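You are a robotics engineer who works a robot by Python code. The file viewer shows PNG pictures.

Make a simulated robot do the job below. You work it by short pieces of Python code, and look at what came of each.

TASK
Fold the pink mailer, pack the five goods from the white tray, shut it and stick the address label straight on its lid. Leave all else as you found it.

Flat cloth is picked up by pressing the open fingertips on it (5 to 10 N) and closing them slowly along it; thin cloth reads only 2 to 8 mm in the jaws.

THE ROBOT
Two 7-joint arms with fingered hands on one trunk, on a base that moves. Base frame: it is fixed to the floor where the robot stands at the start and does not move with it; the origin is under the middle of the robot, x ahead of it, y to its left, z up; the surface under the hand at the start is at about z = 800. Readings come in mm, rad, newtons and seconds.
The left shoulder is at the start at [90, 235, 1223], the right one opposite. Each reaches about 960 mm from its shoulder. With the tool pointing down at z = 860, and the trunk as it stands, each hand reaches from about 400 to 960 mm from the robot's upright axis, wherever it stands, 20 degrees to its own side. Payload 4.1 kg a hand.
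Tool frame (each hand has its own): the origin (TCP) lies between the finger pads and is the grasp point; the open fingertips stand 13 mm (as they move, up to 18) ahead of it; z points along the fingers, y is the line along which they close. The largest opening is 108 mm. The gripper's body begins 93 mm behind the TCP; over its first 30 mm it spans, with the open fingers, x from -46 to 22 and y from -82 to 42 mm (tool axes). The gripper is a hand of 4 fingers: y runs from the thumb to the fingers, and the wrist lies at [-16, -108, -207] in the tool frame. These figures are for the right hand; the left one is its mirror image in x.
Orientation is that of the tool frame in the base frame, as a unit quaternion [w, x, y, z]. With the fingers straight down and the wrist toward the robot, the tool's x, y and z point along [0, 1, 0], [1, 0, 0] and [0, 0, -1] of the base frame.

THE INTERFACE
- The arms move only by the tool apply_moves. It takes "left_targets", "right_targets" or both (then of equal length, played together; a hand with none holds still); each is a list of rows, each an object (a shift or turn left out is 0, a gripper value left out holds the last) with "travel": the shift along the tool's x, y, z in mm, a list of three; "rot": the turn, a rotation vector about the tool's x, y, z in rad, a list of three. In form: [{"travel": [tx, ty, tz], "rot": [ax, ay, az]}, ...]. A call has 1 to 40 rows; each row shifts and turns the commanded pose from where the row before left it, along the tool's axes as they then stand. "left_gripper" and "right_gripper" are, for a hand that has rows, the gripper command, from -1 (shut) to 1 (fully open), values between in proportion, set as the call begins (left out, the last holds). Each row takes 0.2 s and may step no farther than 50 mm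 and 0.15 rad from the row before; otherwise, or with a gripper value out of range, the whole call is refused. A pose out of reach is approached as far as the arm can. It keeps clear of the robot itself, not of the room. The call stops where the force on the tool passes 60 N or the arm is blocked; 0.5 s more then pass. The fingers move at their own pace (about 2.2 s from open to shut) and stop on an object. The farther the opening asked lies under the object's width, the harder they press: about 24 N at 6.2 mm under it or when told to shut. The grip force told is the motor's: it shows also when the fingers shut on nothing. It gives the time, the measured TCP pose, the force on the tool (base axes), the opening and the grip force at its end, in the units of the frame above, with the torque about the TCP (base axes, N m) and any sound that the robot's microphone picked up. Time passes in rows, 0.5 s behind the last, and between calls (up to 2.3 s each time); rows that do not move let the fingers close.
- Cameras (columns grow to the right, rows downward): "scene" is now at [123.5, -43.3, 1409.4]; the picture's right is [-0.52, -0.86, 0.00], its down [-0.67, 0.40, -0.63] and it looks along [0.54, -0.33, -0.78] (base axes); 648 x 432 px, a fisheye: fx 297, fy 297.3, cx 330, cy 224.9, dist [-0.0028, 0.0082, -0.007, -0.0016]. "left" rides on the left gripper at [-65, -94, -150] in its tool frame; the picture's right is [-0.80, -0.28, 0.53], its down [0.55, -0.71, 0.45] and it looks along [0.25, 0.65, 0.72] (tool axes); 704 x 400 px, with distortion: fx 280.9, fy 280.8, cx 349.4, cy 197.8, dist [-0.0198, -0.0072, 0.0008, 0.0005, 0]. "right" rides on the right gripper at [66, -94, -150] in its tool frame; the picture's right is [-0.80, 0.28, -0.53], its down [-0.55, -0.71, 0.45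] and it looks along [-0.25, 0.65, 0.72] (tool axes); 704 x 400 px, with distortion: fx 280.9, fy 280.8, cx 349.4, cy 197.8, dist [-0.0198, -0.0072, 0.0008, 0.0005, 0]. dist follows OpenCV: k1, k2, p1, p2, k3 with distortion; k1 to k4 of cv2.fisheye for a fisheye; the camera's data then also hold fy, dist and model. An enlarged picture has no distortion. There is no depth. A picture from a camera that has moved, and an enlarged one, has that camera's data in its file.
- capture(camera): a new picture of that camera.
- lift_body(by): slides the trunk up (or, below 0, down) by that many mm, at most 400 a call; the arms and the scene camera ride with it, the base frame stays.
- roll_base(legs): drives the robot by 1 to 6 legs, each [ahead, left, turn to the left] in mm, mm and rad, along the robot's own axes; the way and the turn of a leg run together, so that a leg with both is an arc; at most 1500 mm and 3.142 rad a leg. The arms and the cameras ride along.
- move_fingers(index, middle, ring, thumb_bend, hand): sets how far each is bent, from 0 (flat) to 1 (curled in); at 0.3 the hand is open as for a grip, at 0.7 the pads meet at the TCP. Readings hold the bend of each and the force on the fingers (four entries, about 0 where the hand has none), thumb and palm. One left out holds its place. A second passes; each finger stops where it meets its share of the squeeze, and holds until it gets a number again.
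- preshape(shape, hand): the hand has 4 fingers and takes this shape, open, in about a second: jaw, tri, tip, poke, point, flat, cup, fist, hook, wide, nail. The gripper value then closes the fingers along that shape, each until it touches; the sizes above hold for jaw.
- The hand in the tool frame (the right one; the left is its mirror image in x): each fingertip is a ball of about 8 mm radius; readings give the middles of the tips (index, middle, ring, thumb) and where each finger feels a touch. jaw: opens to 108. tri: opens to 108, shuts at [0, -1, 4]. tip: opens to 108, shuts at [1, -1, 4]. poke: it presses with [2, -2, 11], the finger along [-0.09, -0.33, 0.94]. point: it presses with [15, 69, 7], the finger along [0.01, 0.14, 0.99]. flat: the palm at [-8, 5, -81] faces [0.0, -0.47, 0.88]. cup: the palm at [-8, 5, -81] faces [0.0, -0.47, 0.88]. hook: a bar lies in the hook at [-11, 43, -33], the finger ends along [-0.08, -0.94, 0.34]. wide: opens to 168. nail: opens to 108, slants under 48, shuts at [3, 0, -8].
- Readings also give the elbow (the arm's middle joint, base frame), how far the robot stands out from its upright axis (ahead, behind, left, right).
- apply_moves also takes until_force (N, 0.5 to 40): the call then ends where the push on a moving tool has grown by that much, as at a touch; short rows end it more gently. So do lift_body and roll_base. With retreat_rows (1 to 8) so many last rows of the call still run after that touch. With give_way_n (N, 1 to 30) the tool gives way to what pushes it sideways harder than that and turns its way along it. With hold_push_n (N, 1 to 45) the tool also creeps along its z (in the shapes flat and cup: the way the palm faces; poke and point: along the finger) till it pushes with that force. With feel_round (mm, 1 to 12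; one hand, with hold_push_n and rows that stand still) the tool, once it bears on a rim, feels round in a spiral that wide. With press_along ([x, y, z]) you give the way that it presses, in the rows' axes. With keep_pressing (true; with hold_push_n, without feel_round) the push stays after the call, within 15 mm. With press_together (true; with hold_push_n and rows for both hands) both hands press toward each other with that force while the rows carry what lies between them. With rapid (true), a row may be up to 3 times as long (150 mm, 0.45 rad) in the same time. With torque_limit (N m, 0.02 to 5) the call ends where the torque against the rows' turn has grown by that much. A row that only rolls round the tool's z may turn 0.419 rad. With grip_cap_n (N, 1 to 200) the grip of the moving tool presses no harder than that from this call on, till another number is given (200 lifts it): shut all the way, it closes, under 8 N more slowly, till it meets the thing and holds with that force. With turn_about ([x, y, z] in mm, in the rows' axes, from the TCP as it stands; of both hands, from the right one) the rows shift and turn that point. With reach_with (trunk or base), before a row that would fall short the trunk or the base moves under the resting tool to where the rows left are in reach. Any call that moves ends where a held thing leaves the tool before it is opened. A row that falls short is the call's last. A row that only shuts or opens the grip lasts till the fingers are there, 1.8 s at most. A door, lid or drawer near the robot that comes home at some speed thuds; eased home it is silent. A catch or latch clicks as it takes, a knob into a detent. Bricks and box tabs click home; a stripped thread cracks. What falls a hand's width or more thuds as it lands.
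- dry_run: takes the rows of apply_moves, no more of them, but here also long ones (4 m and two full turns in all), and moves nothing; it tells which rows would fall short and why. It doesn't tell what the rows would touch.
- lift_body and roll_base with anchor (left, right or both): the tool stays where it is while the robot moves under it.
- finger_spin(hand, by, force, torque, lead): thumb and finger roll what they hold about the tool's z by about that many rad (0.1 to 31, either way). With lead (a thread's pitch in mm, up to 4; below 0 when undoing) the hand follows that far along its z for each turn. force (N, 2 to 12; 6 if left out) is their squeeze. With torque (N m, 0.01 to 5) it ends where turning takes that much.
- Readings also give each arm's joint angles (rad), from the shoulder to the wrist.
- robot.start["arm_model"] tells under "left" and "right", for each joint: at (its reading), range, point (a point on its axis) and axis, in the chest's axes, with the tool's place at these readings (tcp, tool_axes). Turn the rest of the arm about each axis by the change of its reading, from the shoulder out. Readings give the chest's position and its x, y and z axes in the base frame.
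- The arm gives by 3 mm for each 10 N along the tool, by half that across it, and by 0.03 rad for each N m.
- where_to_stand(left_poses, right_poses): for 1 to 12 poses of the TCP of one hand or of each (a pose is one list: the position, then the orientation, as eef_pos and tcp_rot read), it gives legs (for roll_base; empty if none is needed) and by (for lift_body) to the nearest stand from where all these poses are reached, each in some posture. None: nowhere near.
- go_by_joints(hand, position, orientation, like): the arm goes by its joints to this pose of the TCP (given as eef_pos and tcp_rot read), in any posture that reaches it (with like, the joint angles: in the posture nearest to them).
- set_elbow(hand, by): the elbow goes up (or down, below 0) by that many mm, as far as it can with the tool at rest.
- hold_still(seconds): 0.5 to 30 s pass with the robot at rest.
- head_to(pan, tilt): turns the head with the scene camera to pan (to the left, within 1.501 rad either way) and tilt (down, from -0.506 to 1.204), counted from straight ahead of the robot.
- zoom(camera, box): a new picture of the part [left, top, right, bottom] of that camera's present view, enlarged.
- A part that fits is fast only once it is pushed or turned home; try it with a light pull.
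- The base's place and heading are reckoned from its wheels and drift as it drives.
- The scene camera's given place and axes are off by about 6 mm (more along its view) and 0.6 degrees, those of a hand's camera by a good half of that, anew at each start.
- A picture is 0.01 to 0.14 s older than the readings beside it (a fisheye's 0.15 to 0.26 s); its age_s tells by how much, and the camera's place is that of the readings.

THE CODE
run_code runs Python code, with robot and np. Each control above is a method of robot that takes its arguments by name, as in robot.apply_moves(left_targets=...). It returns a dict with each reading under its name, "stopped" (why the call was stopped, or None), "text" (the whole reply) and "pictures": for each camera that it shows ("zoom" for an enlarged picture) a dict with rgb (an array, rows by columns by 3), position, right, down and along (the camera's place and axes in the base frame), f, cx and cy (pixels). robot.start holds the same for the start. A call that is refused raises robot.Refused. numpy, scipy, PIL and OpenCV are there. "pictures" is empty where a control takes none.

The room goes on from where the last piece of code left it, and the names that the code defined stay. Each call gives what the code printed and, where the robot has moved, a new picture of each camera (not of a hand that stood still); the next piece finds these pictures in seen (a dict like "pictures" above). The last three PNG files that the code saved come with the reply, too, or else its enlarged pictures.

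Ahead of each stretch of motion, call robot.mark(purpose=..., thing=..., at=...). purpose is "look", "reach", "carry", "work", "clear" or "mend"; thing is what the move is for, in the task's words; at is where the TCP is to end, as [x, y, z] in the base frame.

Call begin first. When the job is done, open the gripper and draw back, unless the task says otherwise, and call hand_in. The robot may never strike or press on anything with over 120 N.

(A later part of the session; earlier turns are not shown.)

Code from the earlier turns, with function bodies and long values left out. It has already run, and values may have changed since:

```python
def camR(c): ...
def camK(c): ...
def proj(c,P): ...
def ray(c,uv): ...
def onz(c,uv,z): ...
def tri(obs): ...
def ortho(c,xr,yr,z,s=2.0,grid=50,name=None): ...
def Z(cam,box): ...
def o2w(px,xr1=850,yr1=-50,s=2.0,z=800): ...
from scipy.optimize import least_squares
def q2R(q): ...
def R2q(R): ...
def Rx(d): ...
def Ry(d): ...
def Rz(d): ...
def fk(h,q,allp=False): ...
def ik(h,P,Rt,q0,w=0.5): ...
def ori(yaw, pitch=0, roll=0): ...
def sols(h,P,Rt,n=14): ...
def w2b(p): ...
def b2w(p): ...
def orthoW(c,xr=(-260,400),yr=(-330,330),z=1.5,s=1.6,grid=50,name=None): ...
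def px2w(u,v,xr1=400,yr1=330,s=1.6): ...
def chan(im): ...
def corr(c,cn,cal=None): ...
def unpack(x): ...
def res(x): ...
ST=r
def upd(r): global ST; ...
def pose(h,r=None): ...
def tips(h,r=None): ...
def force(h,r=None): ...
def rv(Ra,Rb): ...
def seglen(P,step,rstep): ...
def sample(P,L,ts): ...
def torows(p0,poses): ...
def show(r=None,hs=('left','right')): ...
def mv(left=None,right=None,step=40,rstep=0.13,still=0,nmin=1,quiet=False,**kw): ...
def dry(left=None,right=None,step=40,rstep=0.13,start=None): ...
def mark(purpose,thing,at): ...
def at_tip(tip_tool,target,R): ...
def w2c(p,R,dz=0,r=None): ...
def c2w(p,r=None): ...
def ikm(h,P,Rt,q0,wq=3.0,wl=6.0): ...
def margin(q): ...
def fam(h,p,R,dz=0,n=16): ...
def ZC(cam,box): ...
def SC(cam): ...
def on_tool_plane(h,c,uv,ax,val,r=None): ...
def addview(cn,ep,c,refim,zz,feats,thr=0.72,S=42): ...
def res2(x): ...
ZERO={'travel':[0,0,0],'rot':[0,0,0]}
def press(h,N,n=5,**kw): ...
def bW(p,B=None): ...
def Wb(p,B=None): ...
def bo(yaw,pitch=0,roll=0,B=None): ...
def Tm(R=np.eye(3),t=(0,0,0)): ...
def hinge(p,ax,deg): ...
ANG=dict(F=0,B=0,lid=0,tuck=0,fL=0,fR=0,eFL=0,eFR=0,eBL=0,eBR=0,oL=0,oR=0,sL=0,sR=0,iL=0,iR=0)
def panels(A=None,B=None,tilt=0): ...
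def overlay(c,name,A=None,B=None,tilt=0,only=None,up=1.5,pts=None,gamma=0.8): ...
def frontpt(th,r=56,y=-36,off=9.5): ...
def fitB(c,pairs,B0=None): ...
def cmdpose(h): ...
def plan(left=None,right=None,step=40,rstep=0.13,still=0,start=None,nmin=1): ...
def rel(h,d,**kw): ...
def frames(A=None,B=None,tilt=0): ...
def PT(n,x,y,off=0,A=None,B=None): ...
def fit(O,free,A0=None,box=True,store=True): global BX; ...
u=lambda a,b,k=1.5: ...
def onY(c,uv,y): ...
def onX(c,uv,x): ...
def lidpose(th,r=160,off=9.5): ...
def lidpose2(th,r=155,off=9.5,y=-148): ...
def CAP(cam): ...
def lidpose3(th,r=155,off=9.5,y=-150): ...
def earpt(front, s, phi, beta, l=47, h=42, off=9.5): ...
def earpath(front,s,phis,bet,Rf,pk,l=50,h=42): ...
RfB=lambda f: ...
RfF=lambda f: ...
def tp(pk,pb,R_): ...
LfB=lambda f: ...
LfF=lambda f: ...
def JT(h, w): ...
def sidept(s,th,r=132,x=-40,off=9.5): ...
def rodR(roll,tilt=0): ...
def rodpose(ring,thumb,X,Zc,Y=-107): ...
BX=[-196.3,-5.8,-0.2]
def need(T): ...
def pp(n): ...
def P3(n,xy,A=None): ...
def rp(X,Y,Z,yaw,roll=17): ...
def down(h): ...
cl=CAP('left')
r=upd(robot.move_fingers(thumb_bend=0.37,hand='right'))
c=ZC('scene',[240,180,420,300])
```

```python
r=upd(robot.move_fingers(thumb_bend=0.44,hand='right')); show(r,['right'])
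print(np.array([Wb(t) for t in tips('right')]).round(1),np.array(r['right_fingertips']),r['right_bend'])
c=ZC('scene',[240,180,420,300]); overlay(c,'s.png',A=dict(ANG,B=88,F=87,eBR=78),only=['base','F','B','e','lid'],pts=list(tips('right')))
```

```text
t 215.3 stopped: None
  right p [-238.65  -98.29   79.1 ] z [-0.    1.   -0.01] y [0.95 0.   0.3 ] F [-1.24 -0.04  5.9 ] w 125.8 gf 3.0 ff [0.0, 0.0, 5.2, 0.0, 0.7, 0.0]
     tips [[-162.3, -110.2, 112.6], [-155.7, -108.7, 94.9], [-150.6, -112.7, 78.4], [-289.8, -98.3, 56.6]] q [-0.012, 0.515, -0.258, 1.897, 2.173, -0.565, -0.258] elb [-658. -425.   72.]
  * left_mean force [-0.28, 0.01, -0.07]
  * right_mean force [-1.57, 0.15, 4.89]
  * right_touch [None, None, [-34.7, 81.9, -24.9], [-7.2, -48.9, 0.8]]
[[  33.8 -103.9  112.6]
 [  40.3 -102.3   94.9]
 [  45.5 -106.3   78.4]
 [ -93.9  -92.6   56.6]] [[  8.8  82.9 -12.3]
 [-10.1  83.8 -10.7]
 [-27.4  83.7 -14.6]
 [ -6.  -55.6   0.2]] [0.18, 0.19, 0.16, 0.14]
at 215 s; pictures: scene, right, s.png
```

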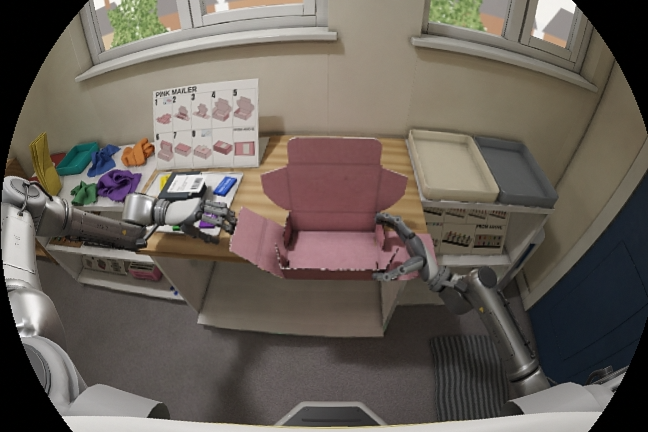

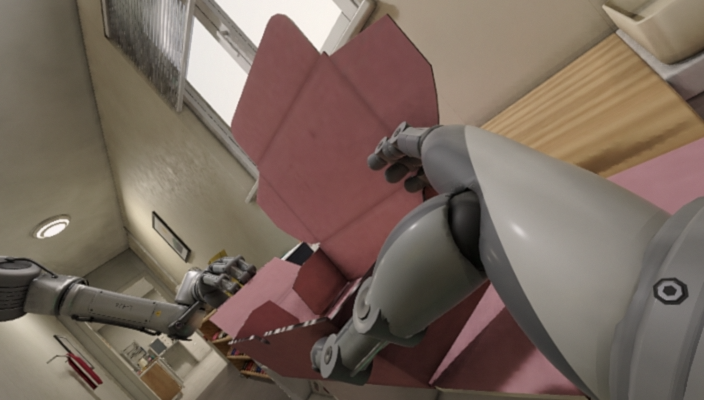

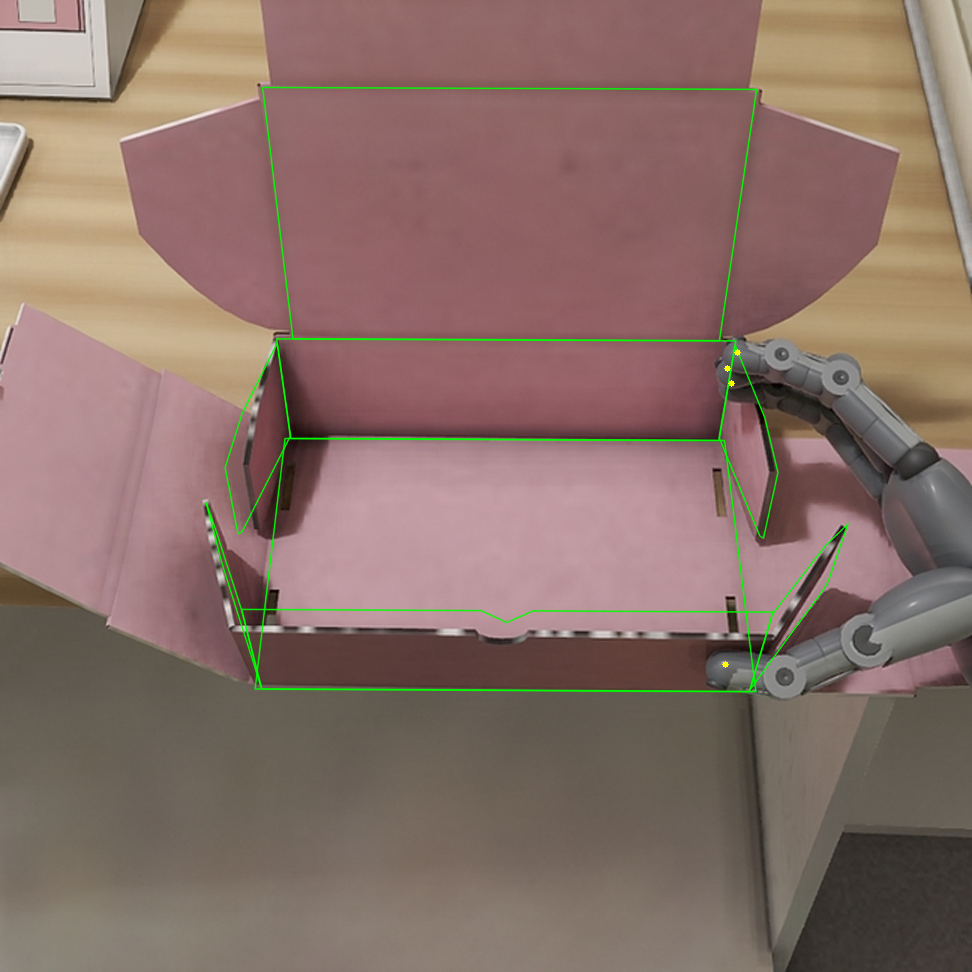

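```python
r=upd(robot.move_fingers(thumb_bend=0.52,hand='right')); show(r,['right'])
print(np.array([Wb(t) for t in tips('right')]).round(1),np.array(r['right_fingertips']),r['right_bend'])
c=ZC('scene',[240,180,420,300]); overlay(c,'s.png',A=dict(ANG,B=88,F=87,eBR=78,oL=53),only=['base','F','B','e','lid','oL','iL'],pts=list(tips('right')))
```

```text
t 216.2 stopped: None
  right p [-238.63  -98.39   79.1 ] z [-0.    1.   -0.01] y [0.95 0.   0.3 ] F [-2.43 -0.59  4.9 ] w 126.9 gf 3.1 ff [0.0, 0.0, 4.9, 0.0, 0.6, 0.1]
     tips [[-162.2, -110.3, 112.6], [-155.7, -108.8, 94.9], [-148.8, -113.0, 78.4], [-291.5, -96.6, 55.2]] q [-0.012, 0.517, -0.258, 1.897, 2.173, -0.565, -0.258] elb [-658. -425.   72.]
  * left_mean force [0.11, 0.13, 0.33]
  * right_mean force [-1.69, -0.12, 4.5]
  * right_touch [None, None, [-33.6, 83.2, -26.4], [-7.3, -48.8, -4.7]]
[[  33.8 -104.   112.6]
 [  40.4 -102.4   94.9]
 [  47.2 -106.6   78.4]
 [ -95.5  -90.9   55.2]] [[  8.8  82.9 -12.3]
 [-10.1  83.8 -10.7]
 [-27.9  85.3 -14.8]
 [ -6.8 -57.6   2. ]] [0.18, 0.19, 0.16, 0.11]
at 216 s; pictures: scene, s.png
```

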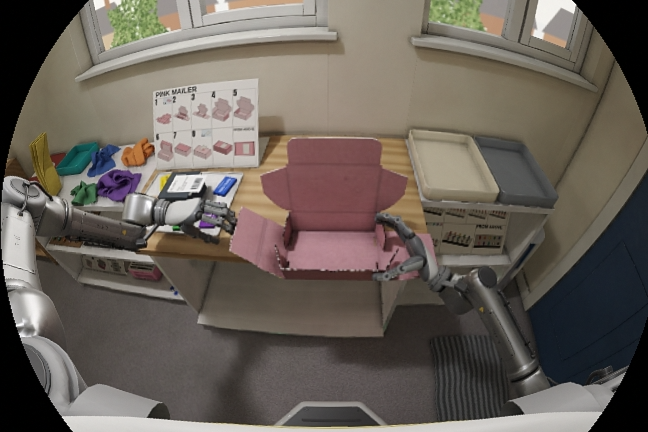

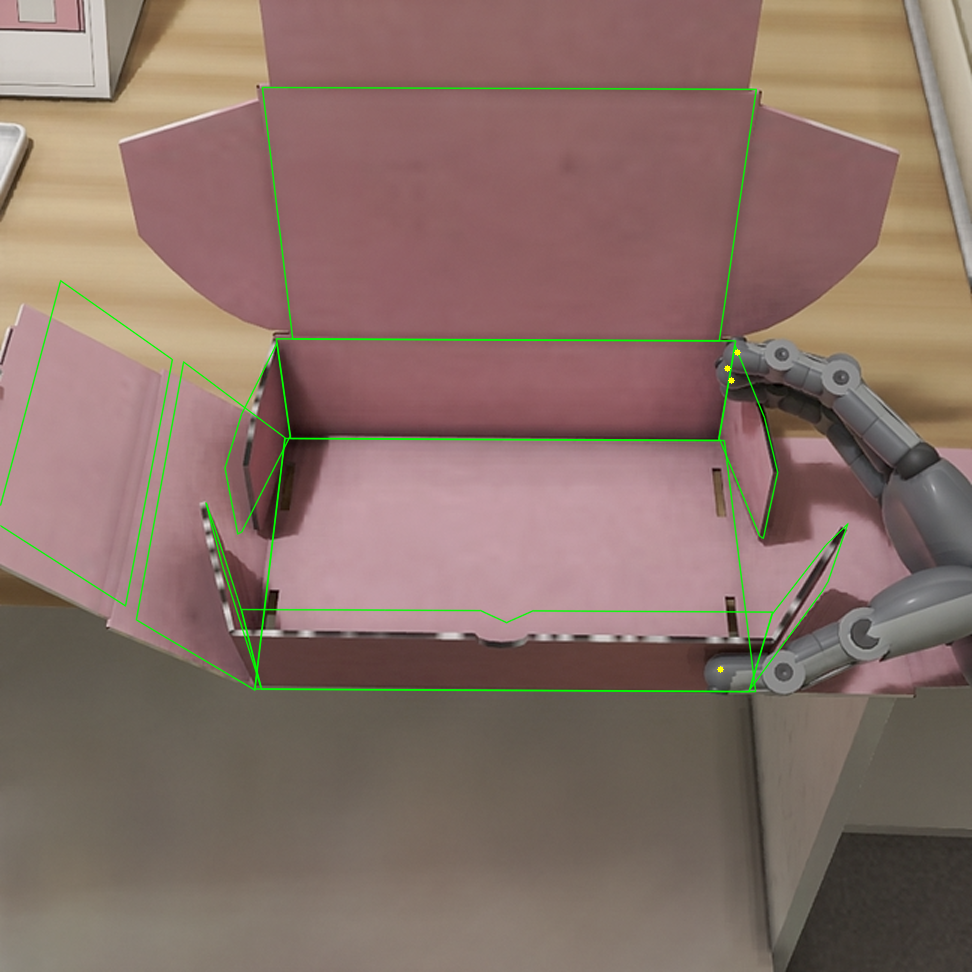

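```python
r=upd(robot.move_fingers(thumb_bend=0.40,hand='right'))
print(np.array(r['right_fingertips']),r['right_finger forces'])
r=upd(robot.apply_moves(right_targets=[ZERO]*3,grip_cap_n=200,hold_push_n=6,press_along=down('right'),keep_pressing=True)); show(r,['right'])
print(np.array([Wb(t) for t in tips('right')]).round(1),np.array(r['right_fingertips']),r['right_bend'])
c=ZC('scene',[240,180,420,300]); overlay(c,'s.png',A=dict(ANG,B=88,F=87,eBR=78,oL=46),only=['base','F','B','e','lid','oL','iL'],pts=list(tips('right')))
```

```text
[[  8.8  82.9 -12.3]
 [-10.1  83.8 -10.7]
 [-27.9  85.3 -14.8]
 [ -9.2 -63.4   1. ]] [0.0, 0.0, 5.0, 0.0, 0.8, 0.1]
t 218.2 stopped: stopped in row 3 (right hand): the held thing left the tool; the commanded pose is now the measured one
  right p [-239.85  -98.84   80.7 ] z [-0.    1.   -0.01] y [0.95 0.01 0.31] F [-1.28  0.47  3.1 ] w 137.4 gf 1.6 ff [0.1, 0.0, 3.2, 0.0, 0.4, 0.0]
     tips [[-163.8, -110.5, 115.1], [-157.1, -109.1, 97.4], [-149.8, -113.3, 78.6], [-301.9, -99.2, 51.9]] q [-0.016, 0.515, -0.253, 1.901, 2.171, -0.571, -0.267] elb [-661. -426.   75.]
  * left_mean force [-0.13, 0.26, -0.35]
  * right_mean force [-1.76, -0.28, 4.74]
  * right_touch [None, None, [-36.2, 83.1, -26.3], [-4.6, -51.1, -16.2]]
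  * right joints allow a turn about the tool's z of [3.665, -2.967]
  * stopped in row 3 (right hand) the held thing left the tool; the commanded pose is now the measured one
[[  32.2 -104.2  115.1]
 [  39.  -102.7   97.4]
 [  46.3 -106.9   78.6]
 [-106.   -93.6   51.9]] [[  8.8  82.9 -12.3]
 [-10.1  83.8 -10.7]
 [-30.3  84.8 -14.7]
 [ -8.  -68.    0.1]] [0.18, 0.19, 0.16, 0.22]
at 218 s; pictures: scene, right, s.png
```

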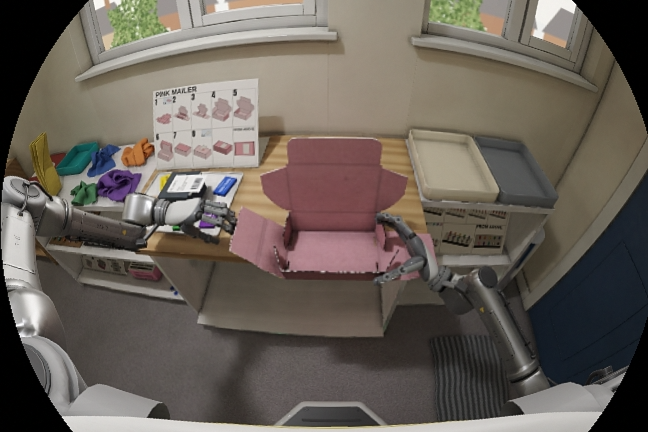

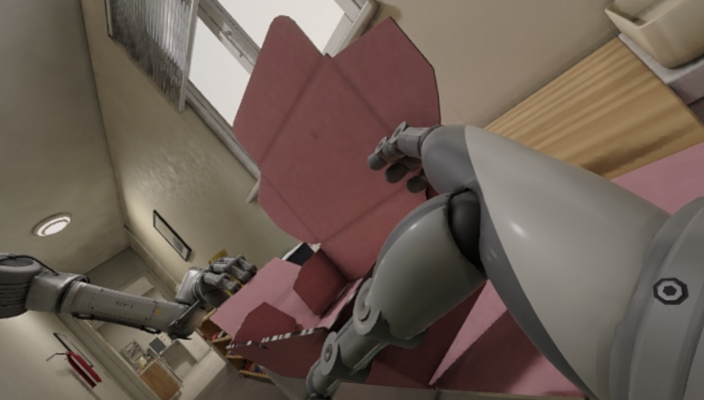

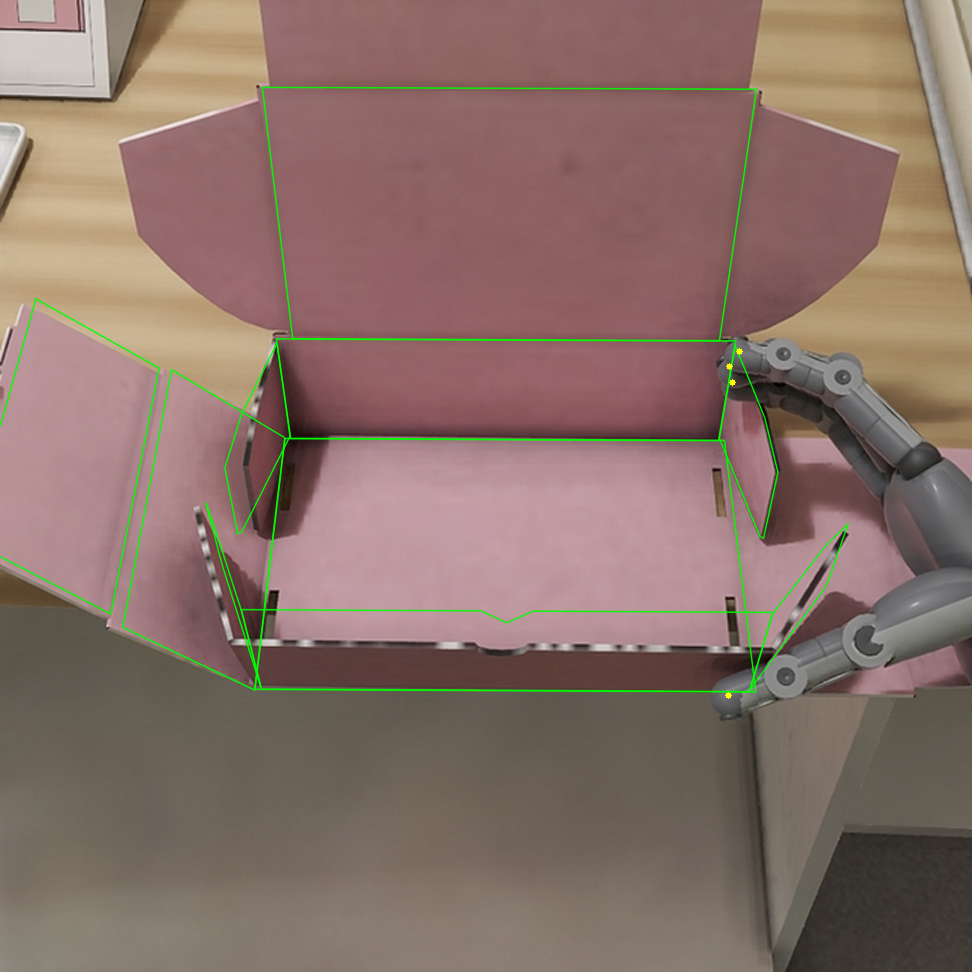

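```python
def mvre(h,wps,tries=3,**kw):
    for i in range(tries):
        r=mv(**{h:wps if i==0 else wps[-1:]},quiet=True,**kw)
        if not (r['stopped'] and 'held thing' in r['stopped']): break
        print('re-issue')
    return r
def rep(h='right'):
    print(ST['time'],ST['stopped'],'F',force(h),'ff',ST[h+'_finger forces'],'w',ST[h+'_gripper_width'],'gf',ST[h+'_gripper_force'],'sound',ST.get('sound'))
    print('  box tips',np.array([Wb(t) for t in tips(h)]).round(1).tolist(),'\n  tool',np.array(ST[h+'_fingertips']).tolist(),ST.get(h+'_touch'))
p0,R0_=cmdpose('right')
r=mvre('right',[(p0+np.array([12,-7,0.]),R0_)],step=4,hold_push_n=5,press_along=down('right'),keep_pressing=True); rep()
r=upd(robot.apply_moves(right_targets=[ZERO]*5,right_gripper=112/84-1,hold_push_n=5,press_along=down('right'),keep_pressing=True)); rep()
c=ZC('scene',[240,180,420,300]); overlay(c,'s.png',A=dict(ANG,B=88,F=87,eBR=78,oL=44),only=['base','F','B','e','lid','oL','iL'],pts=list(tips('right')))
```

```text
re-issue
220.2 None F [-1.13  1.03  4.3 ] ff [0.0, 0.0, 3.6, 0.0, 0.9, 0.1] w 140.8 gf 2.1 sound None
  box tips [[45.2, -111.3, 116.6], [52.1, -109.9, 98.9], [60.1, -114.7, 80.4], [-95.3, -102.6, 50.6]] 
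  tool [[8.8, 82.9, -12.3], [-10.1, 83.8, -10.7], [-30.3, 85.5, -15.3], [-9.0, -71.2, -1.8]] [None, None, [-35.3, 81.7, -25.3], [-6.6, -59.3, -9.8]]
221.8 None F [-1.26 -0.67  3.1 ] ff [0.1, 0.1, 4.6, 0.1, 2.9, 0.1] w 104.2 gf 6.3 sound None
  box tips [[20.1, -96.3, 104.9], [33.0, -99.8, 88.3], [43.8, -102.2, 76.3], [-68.9, -93.4, 59.2]] 
  tool [[9.6, 57.7, 1.8], [-10.2, 64.6, -1.6], [-25.1, 70.9, -4.0], [-5.3, -41.2, 6.1]] [None, None, [-30.4, 70.1, -15.6], [-6.2, -33.4, 1.6]]
at 222 s; pictures: scene, right, s.png
```

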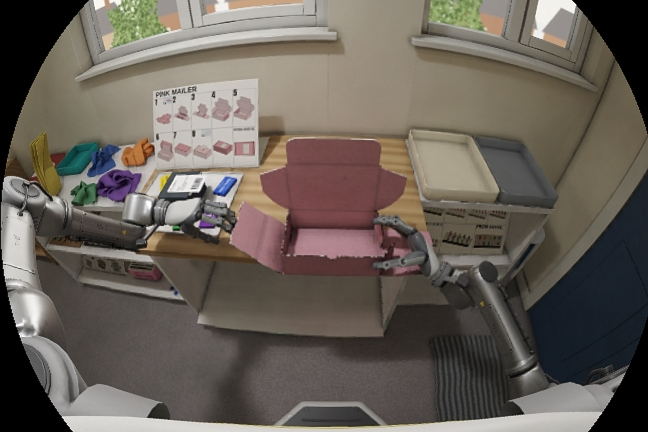

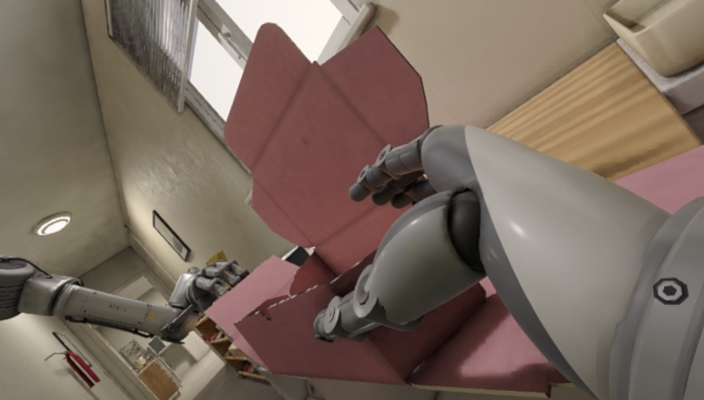

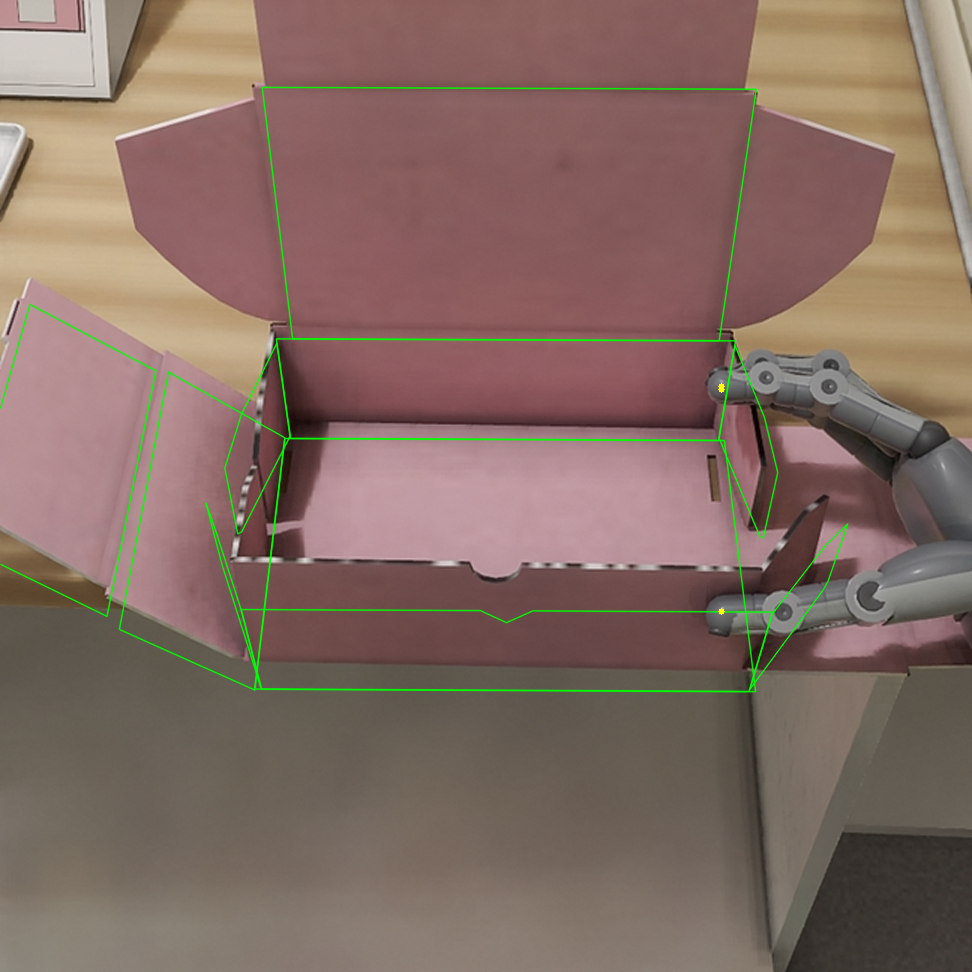

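```python
c=ZC('scene',[240,180,420,300]); cr=CAP('right'); cl=CAP('left')
O=[(c,'B',(148,-112),u(733,331)),(c,'B',(148,112),u(273,324)),(c,'F',(-147.5,112),u(233,558)),(c,'F',(-147.5,-112),u(764,570)),(c,'F',(-74.5,-112),u(744,668)),(c,'F',(-74.5,112),u(252,660)),
   (c,'base',(39,-109.3),u(713,478)),(c,'oL',(-74.5,188.5),u(107,596)),(c,'iL',(69,266),u(29,279)),(c,'lid',(291.5,-104),u(755,93)),(c,'lid',(291.5,104),u(257,88)),(c,'oR',(-74.5,-188.5),u(908,675))]
fit(O,['F','B','oL','lid','oR'],A0=dict(F=90,B=88,oL=46))
ANG.update(eFL=88,eBL=86,eBR=80,eFR=55)
overlay(c,'s.png',pts=list(tips('right'))); overlay(cr,'r.png'); overlay(cl,'l.png',only=['base','F','oL','iL'])
```

```text
{'F': 94.6, 'B': 91.5, 'oL': 42.3, 'lid': -1.8, 'oR': 0.7} box [-182.7   -3.6   -1.4] res [0.9 1.2 2.1 2.9 3.4 1.6 0.7 3.  1.5 0.8 0.9 2.2]
at 222 s; pictures: s.png, r.png, l.png
```

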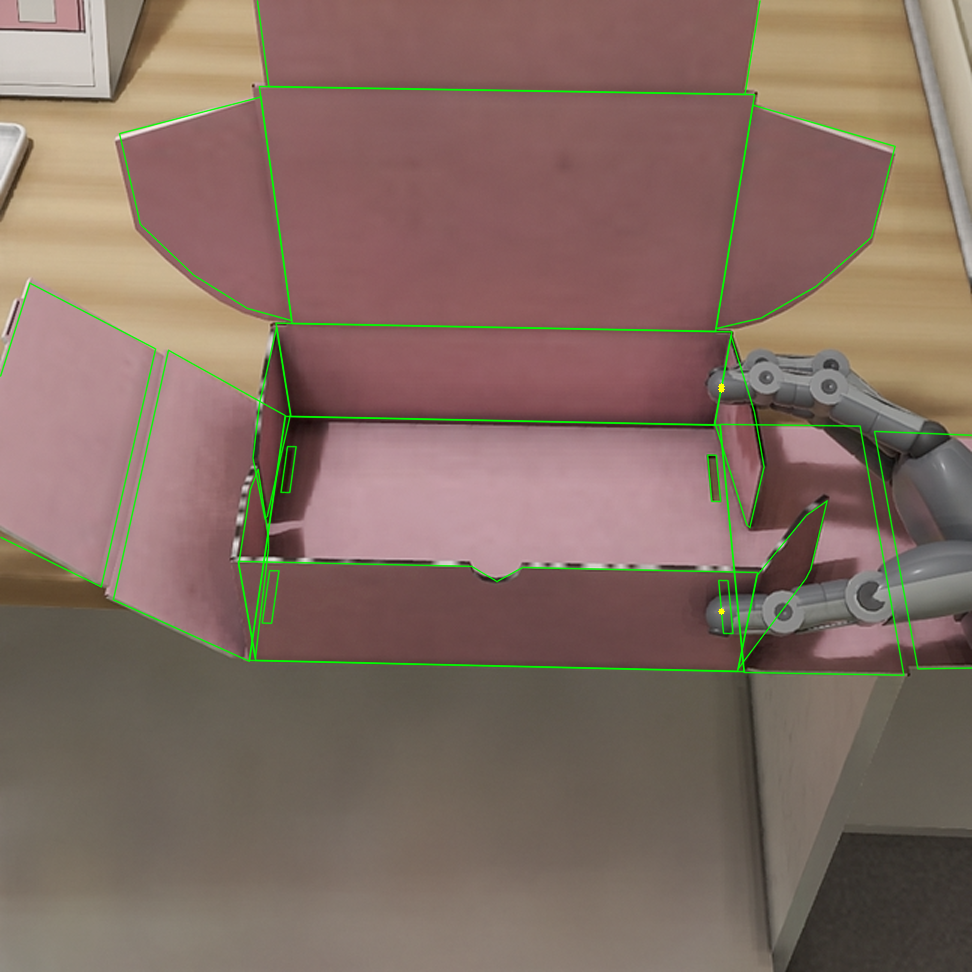

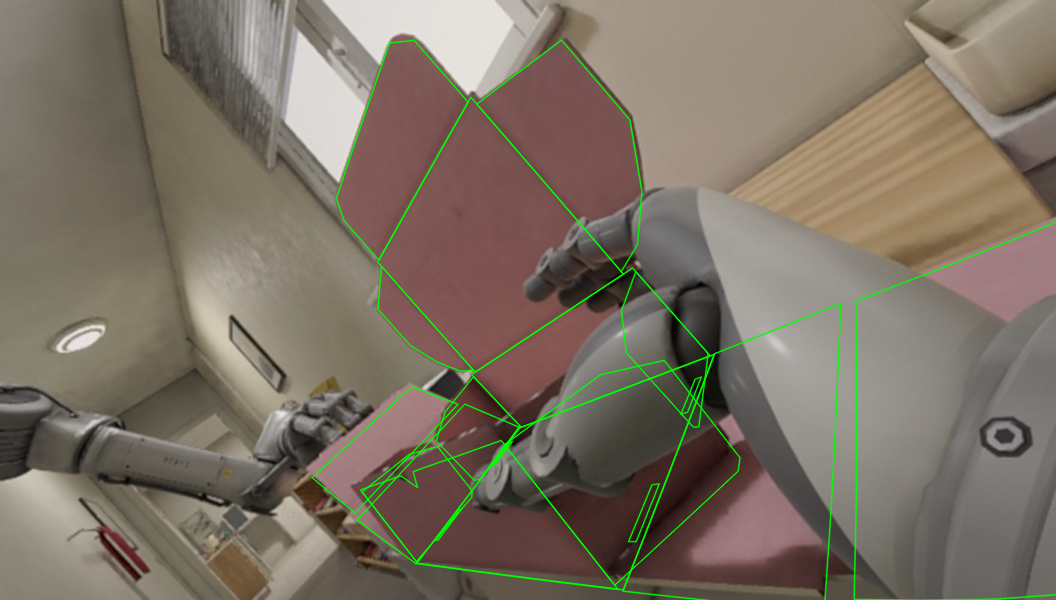

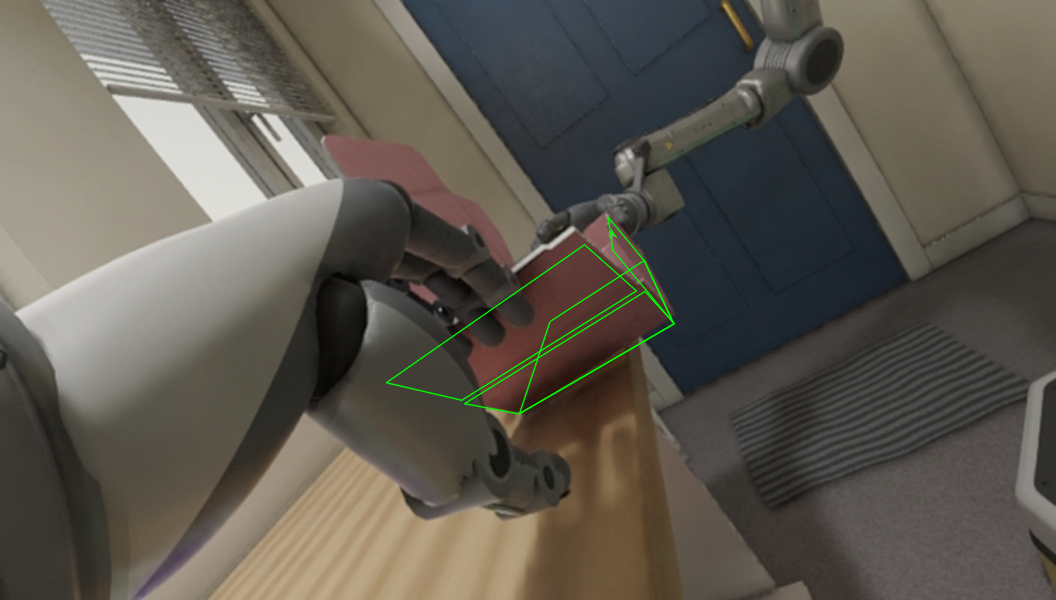

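```python
zl=ZC('left',[310,110,490,290]); zr=ZC('right',[200,200,600,400])
overlay(zl,'l.png',only=['base','F','oL','iL'],gamma=0.6); overlay(zr,'r.png',only=['base','F','oR','eF'],gamma=0.6)
print(zl['rgb'].shape,zr['rgb'].shape)
```

```text
(397, 704, 3) (397, 704, 3)
at 222 s; pictures: l.png, r.png
```

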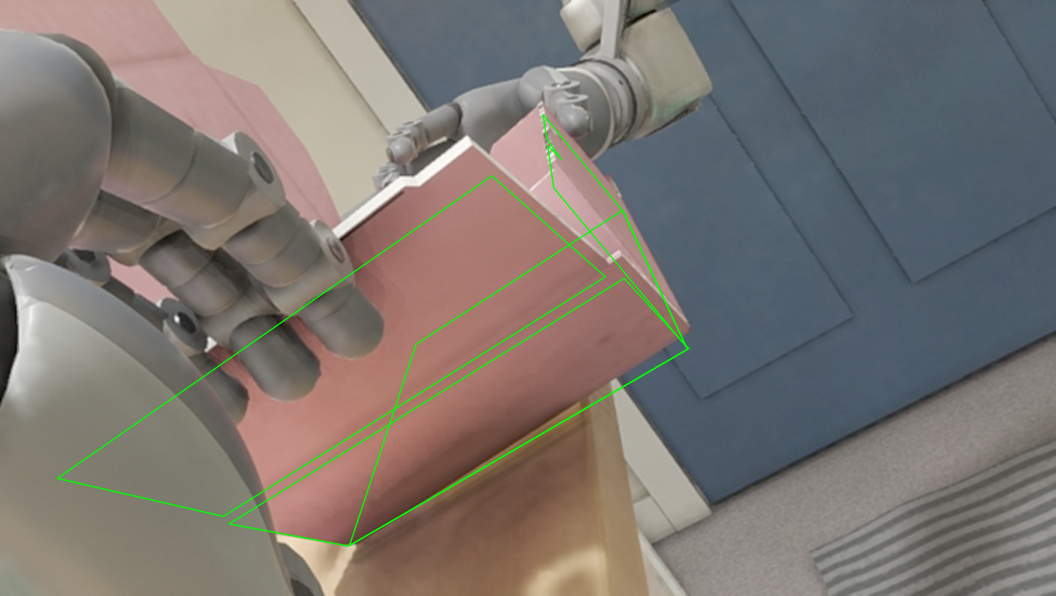

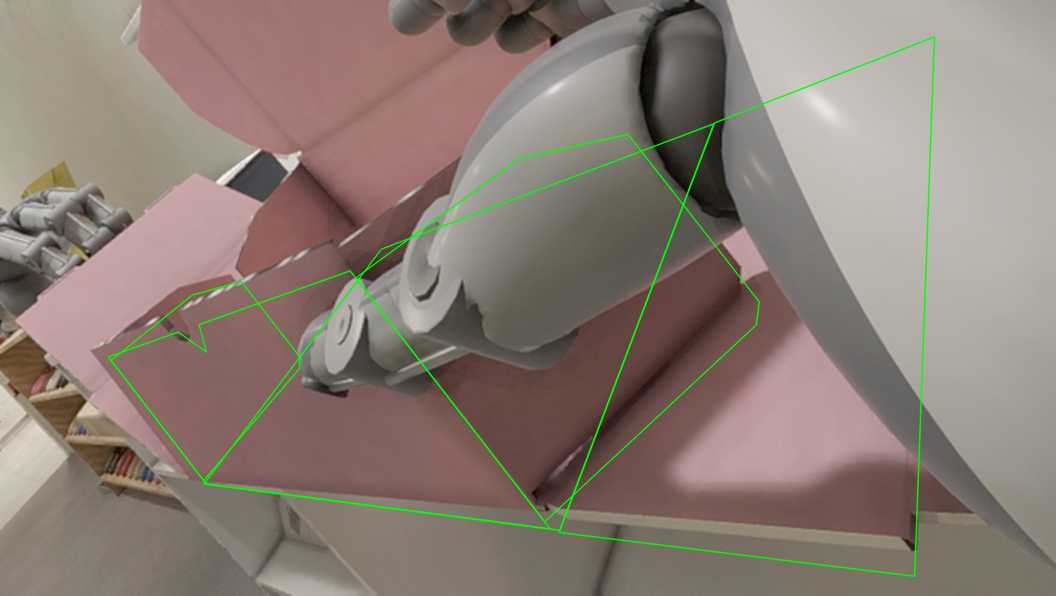

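```python
from scipy.spatial.transform import Rotation as Rot
def fit6(O,free,A0=None,store=False):
    A0=dict(ANG,**(A0 or {})); n=len(free)
    def un(x):
        A=dict(A0); A.update(zip(free,x[:n])); return A,x[n:n+3],Rz(x[n+5])@Ry(x[n+4])@Rx(x[n+3])
    def f(x):
        A,t,R_=un(x); M=frames(A,[0,0,0]); o=[]
        for c,nm,(px,py),uv in O:
            P=w2b(R_@(M[nm]@np.array([px,py,0.75,1]))[:3]+t); d=ray(c,uv)[0]; v=P-c['position']; o+=list(v-d*(v@d))
        return np.r_[o,0.01*(x[:n]-[A0[k] for k in free])]
    s=least_squares(f,[A0[k] for k in free]+[BX[0],BX[1],0,0,0,BX[2]])
    A,t,R_=un(s.x); print({k:round(float(A[k]),1) for k in free},'t',t.round(1),'rx ry rz',s.x[n+3:].round(1),'res',np.linalg.norm(s.fun[:3*len(O)].reshape(-1,3),axis=1).round(1))
    return A,t,R_
O6=O+[(zl,'iL',(-69,266),u(470,141)),(zl,'oL',(-74.5,188.5),u(617,254)),(zl,'base',(-74.5,115),u(689,329)),(zl,'F',(-147.5,112),u(541,103)),(zl,'base',(74.5,115),u(350,543)),
 (zr,'F',(-147.5,112),u(93,349)),(zr,'F',(-147.5,-112),u(333,240)),(zr,'F',(-74.5,-112),u(535,508)),(zr,'oR',(-74.5,-188.5),u(912,545)),(zr,'iL',(-69,266),u(19,316)),(zr,'iL',(69,266),u(196,174)),(zr,'B',(148,112),u(301,160))]
A6,t6,R6=fit6(O6,['F','B','oL','lid','oR'])
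```

```text
{'F': 88.8, 'B': 92.9, 'oL': 41.9, 'lid': 0.8, 'oR': -2.7} t [-185.1   -3.5    4.1] rx ry rz [ 0.7  3.8 -0.5] res [ 1.6  0.8  1.9  1.3  2.1  2.   0.5  3.6  1.1  1.   2.1  2.1  1.8  3.7  4.5 15.6  2.7  5.2  3.6  1.1  1.7  3.8  2.3  2.4]
at 222 s; pictures: none, as the robot has not moved
```

```python
r=upd(robot.apply_moves(right_targets=[ZERO]*4,grip_cap_n=4,hold_push_n=5,press_along=down('right'),keep_pressing=True)); rep()
c=ZC('scene',[240,180,420,300]); zl=ZC('left',[310,110,490,290]); zr=ZC('right',[200,200,600,400])
BX=[-184.5,-3.5,-0.6]; ANG.update(F=88,B=89,oL=43,lid=-2,oR=0)
overlay(c,'s.png',pts=list(tips('right'))); overlay(zl,'l.png',only=['base','F','oL','iL'],gamma=0.6); overlay(zr,'r.png',only=['base','F','oR','eF','iL'],gamma=0.6)
```

```text
222.9 None F [2.77 0.48 4.7 ] ff [0.0, 0.0, 4.3, 0.0, 0.8, 0.0] w 92.8 gf 1.0 sound None
  box tips [[12.9, -98.2, 105.0], [20.9, -97.0, 88.7], [24.8, -102.1, 73.7], [-84.7, -102.6, 56.3]] 
  tool [[8.7, 59.9, 3.1], [-9.3, 62.3, 4.3], [-24.8, 61.1, -0.7], [-6.3, -48.2, 2.0]] [None, None, [-32.2, 63.2, -13.5], [-7.9, -41.4, 2.4]]
at 223 s; pictures: scene, right, s.png, l.png, r.png
```

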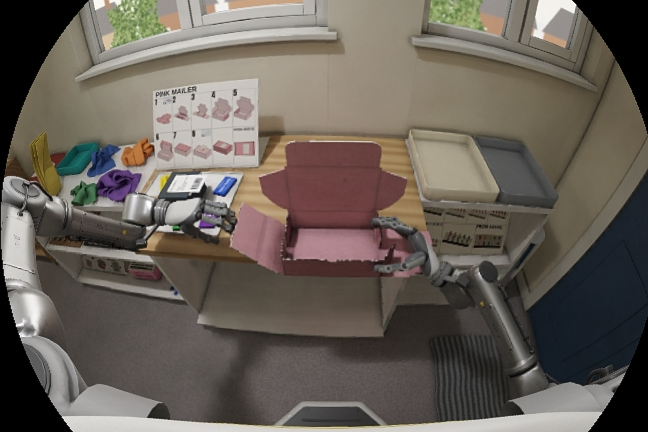

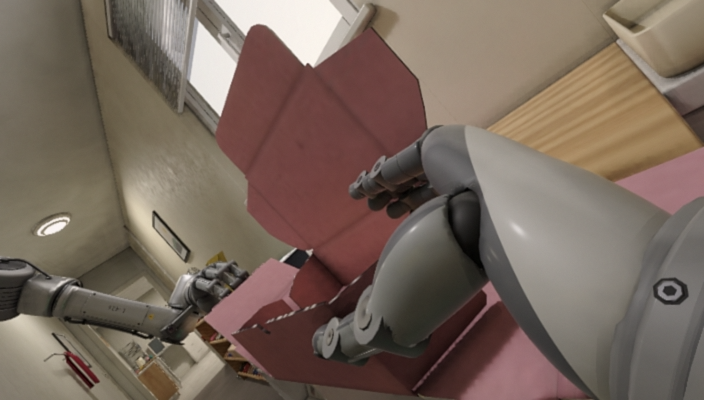

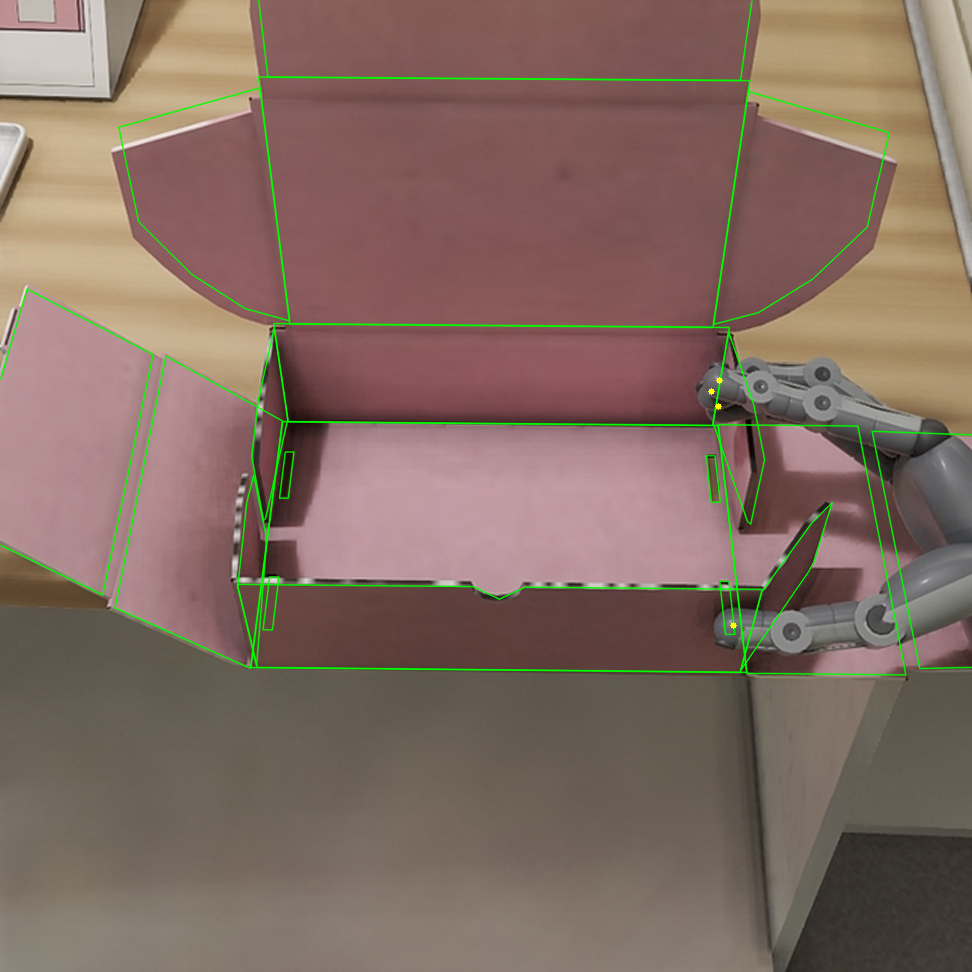

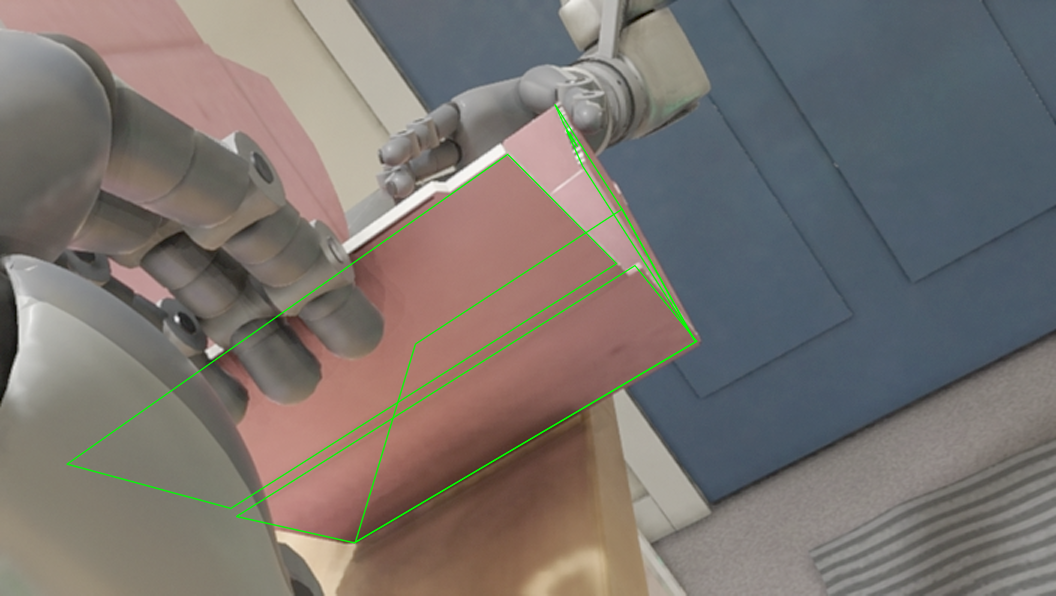

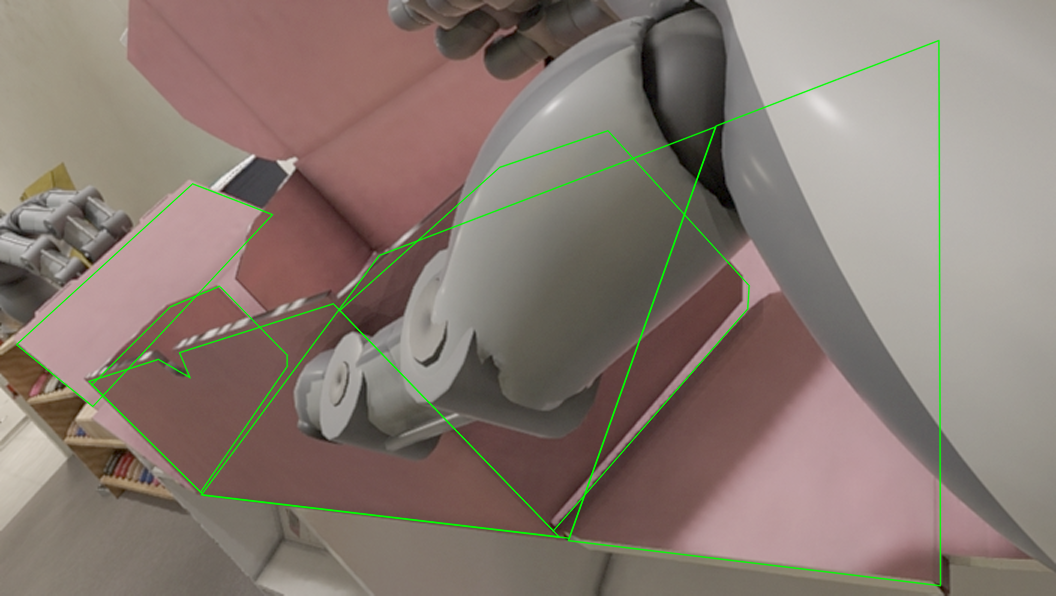

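```python
r=upd(robot.apply_moves(right_targets=[ZERO]*3,right_gripper=120/84-1,hold_push_n=5,press_along=down('right'),keep_pressing=True)); rep()
c=ZC('scene',[240,180,420,300])
overlay(c,'s.png',pts=list(tips('right')))
```

```text
224.6 None F [-1.42  0.95  5.5 ] ff [0.0, 0.0, 5.9, 0.0, 0.0, 0.1] w 117.5 gf 0.1 sound None
  box tips [[19.0, -99.1, 106.6], [26.8, -100.9, 89.6], [33.4, -105.2, 72.7], [-101.2, -105.5, 48.1]] 
  tool [[9.2, 66.1, 2.4], [-9.4, 68.0, 0.7], [-27.6, 68.7, -3.5], [-7.6, -66.6, -1.9]] [None, None, [-32.0, 69.0, -15.7], None]
at 225 s; pictures: scene, right, s.png
```

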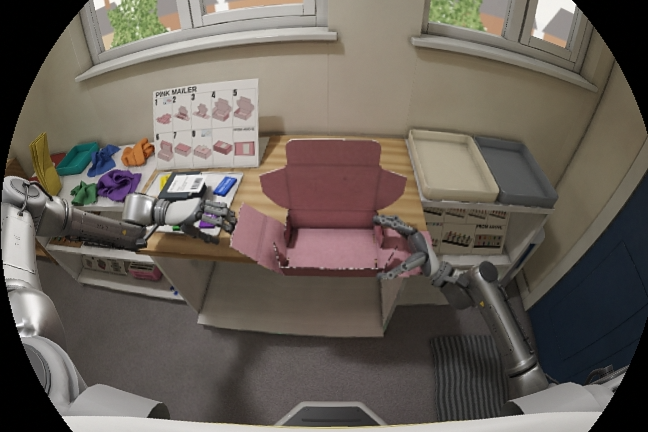

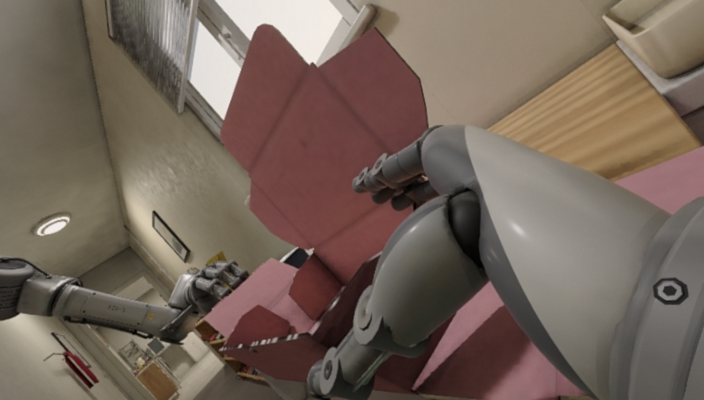

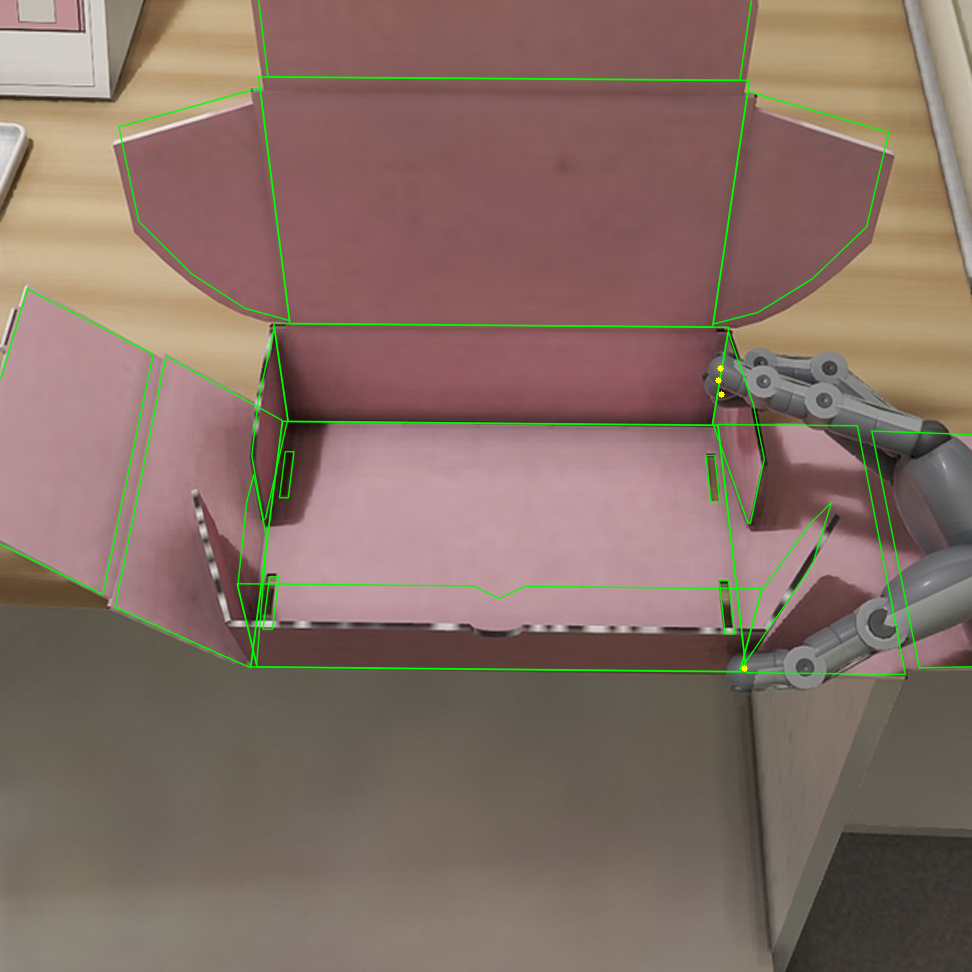

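```python
FT=np.array(ST['right_fingertips']); CP=np.array([-32,69,-15.7])
p0,R0_=cmdpose('right'); pc=p0+R0_@CP
wps=[]
for k in (0.25,0.5,0.75,1.0):
    R_=Rz(-19*k)@Ry(7.5*k)@R0_
    wps.append((pc+np.array([5*k,0,0])-R_@CP,R_))
print(Wb(wps[-1][0]+wps[-1][1]@FT[3]), Wb(wps[-1][0]+wps[-1][1]@FT[2]),Wb(pc))
r=robot.dry_run(**plan(right=wps,step=8,rstep=0.05)); print(r['text'][:300])
```

```text
[-86.03 -61.6   65.  ] [  43.26 -105.73   71.75] [  35.53 -117.77   67.62]
every row is in reach
right fingertips at the last pose, as now bent (base frame): [[296.0, -473.0, 906.0], [300.0, -477.0, 887.0], [300.0, -484.0, 871.0], [189.0, -404.0, 865.0]]
at 225 s; pictures: scene
```

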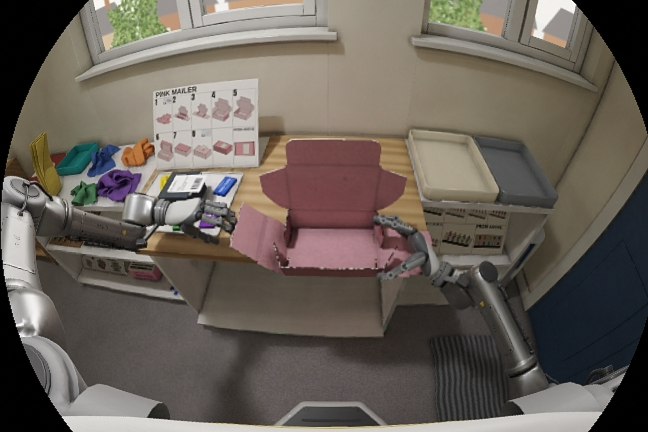

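```python
wps=[]
for k in (0.25,0.5,0.75,1.0):
    R_=Rz(-19*k)@Ry(7*k)@R0_
    wps.append((pc+np.array([3.5*k,0,0])-R_@CP,R_))
mark('work','front wall of the mailer',wps[-1][0])
r=mvre('right',wps,step=8,rstep=0.05,still=1,hold_push_n=7,press_along=down('right'),keep_pressing=True); rep()
c=ZC('scene',[240,180,420,300])
overlay(c,'s.png',pts=list(tips('right')))
```

```text
226.9 None F [-3.78 -0.98 11.3 ] ff [0.1, 0.0, 10.7, 0.0, 0.5, 0.1] w 116.7 gf 0.1 sound None
  box tips [[32.3, -95.3, 107.3], [37.3, -98.9, 89.6], [40.3, -104.7, 72.4], [-88.6, -59.1, 62.4]] 
  tool [[9.2, 66.1, 2.4], [-9.4, 68.0, 0.7], [-27.3, 68.8, -3.7], [-7.5, -66.8, -0.6]] [None, None, [-31.9, 69.1, -15.5], [-1.6, -46.0, -41.7]]
at 227 s; pictures: scene, right, s.png
```

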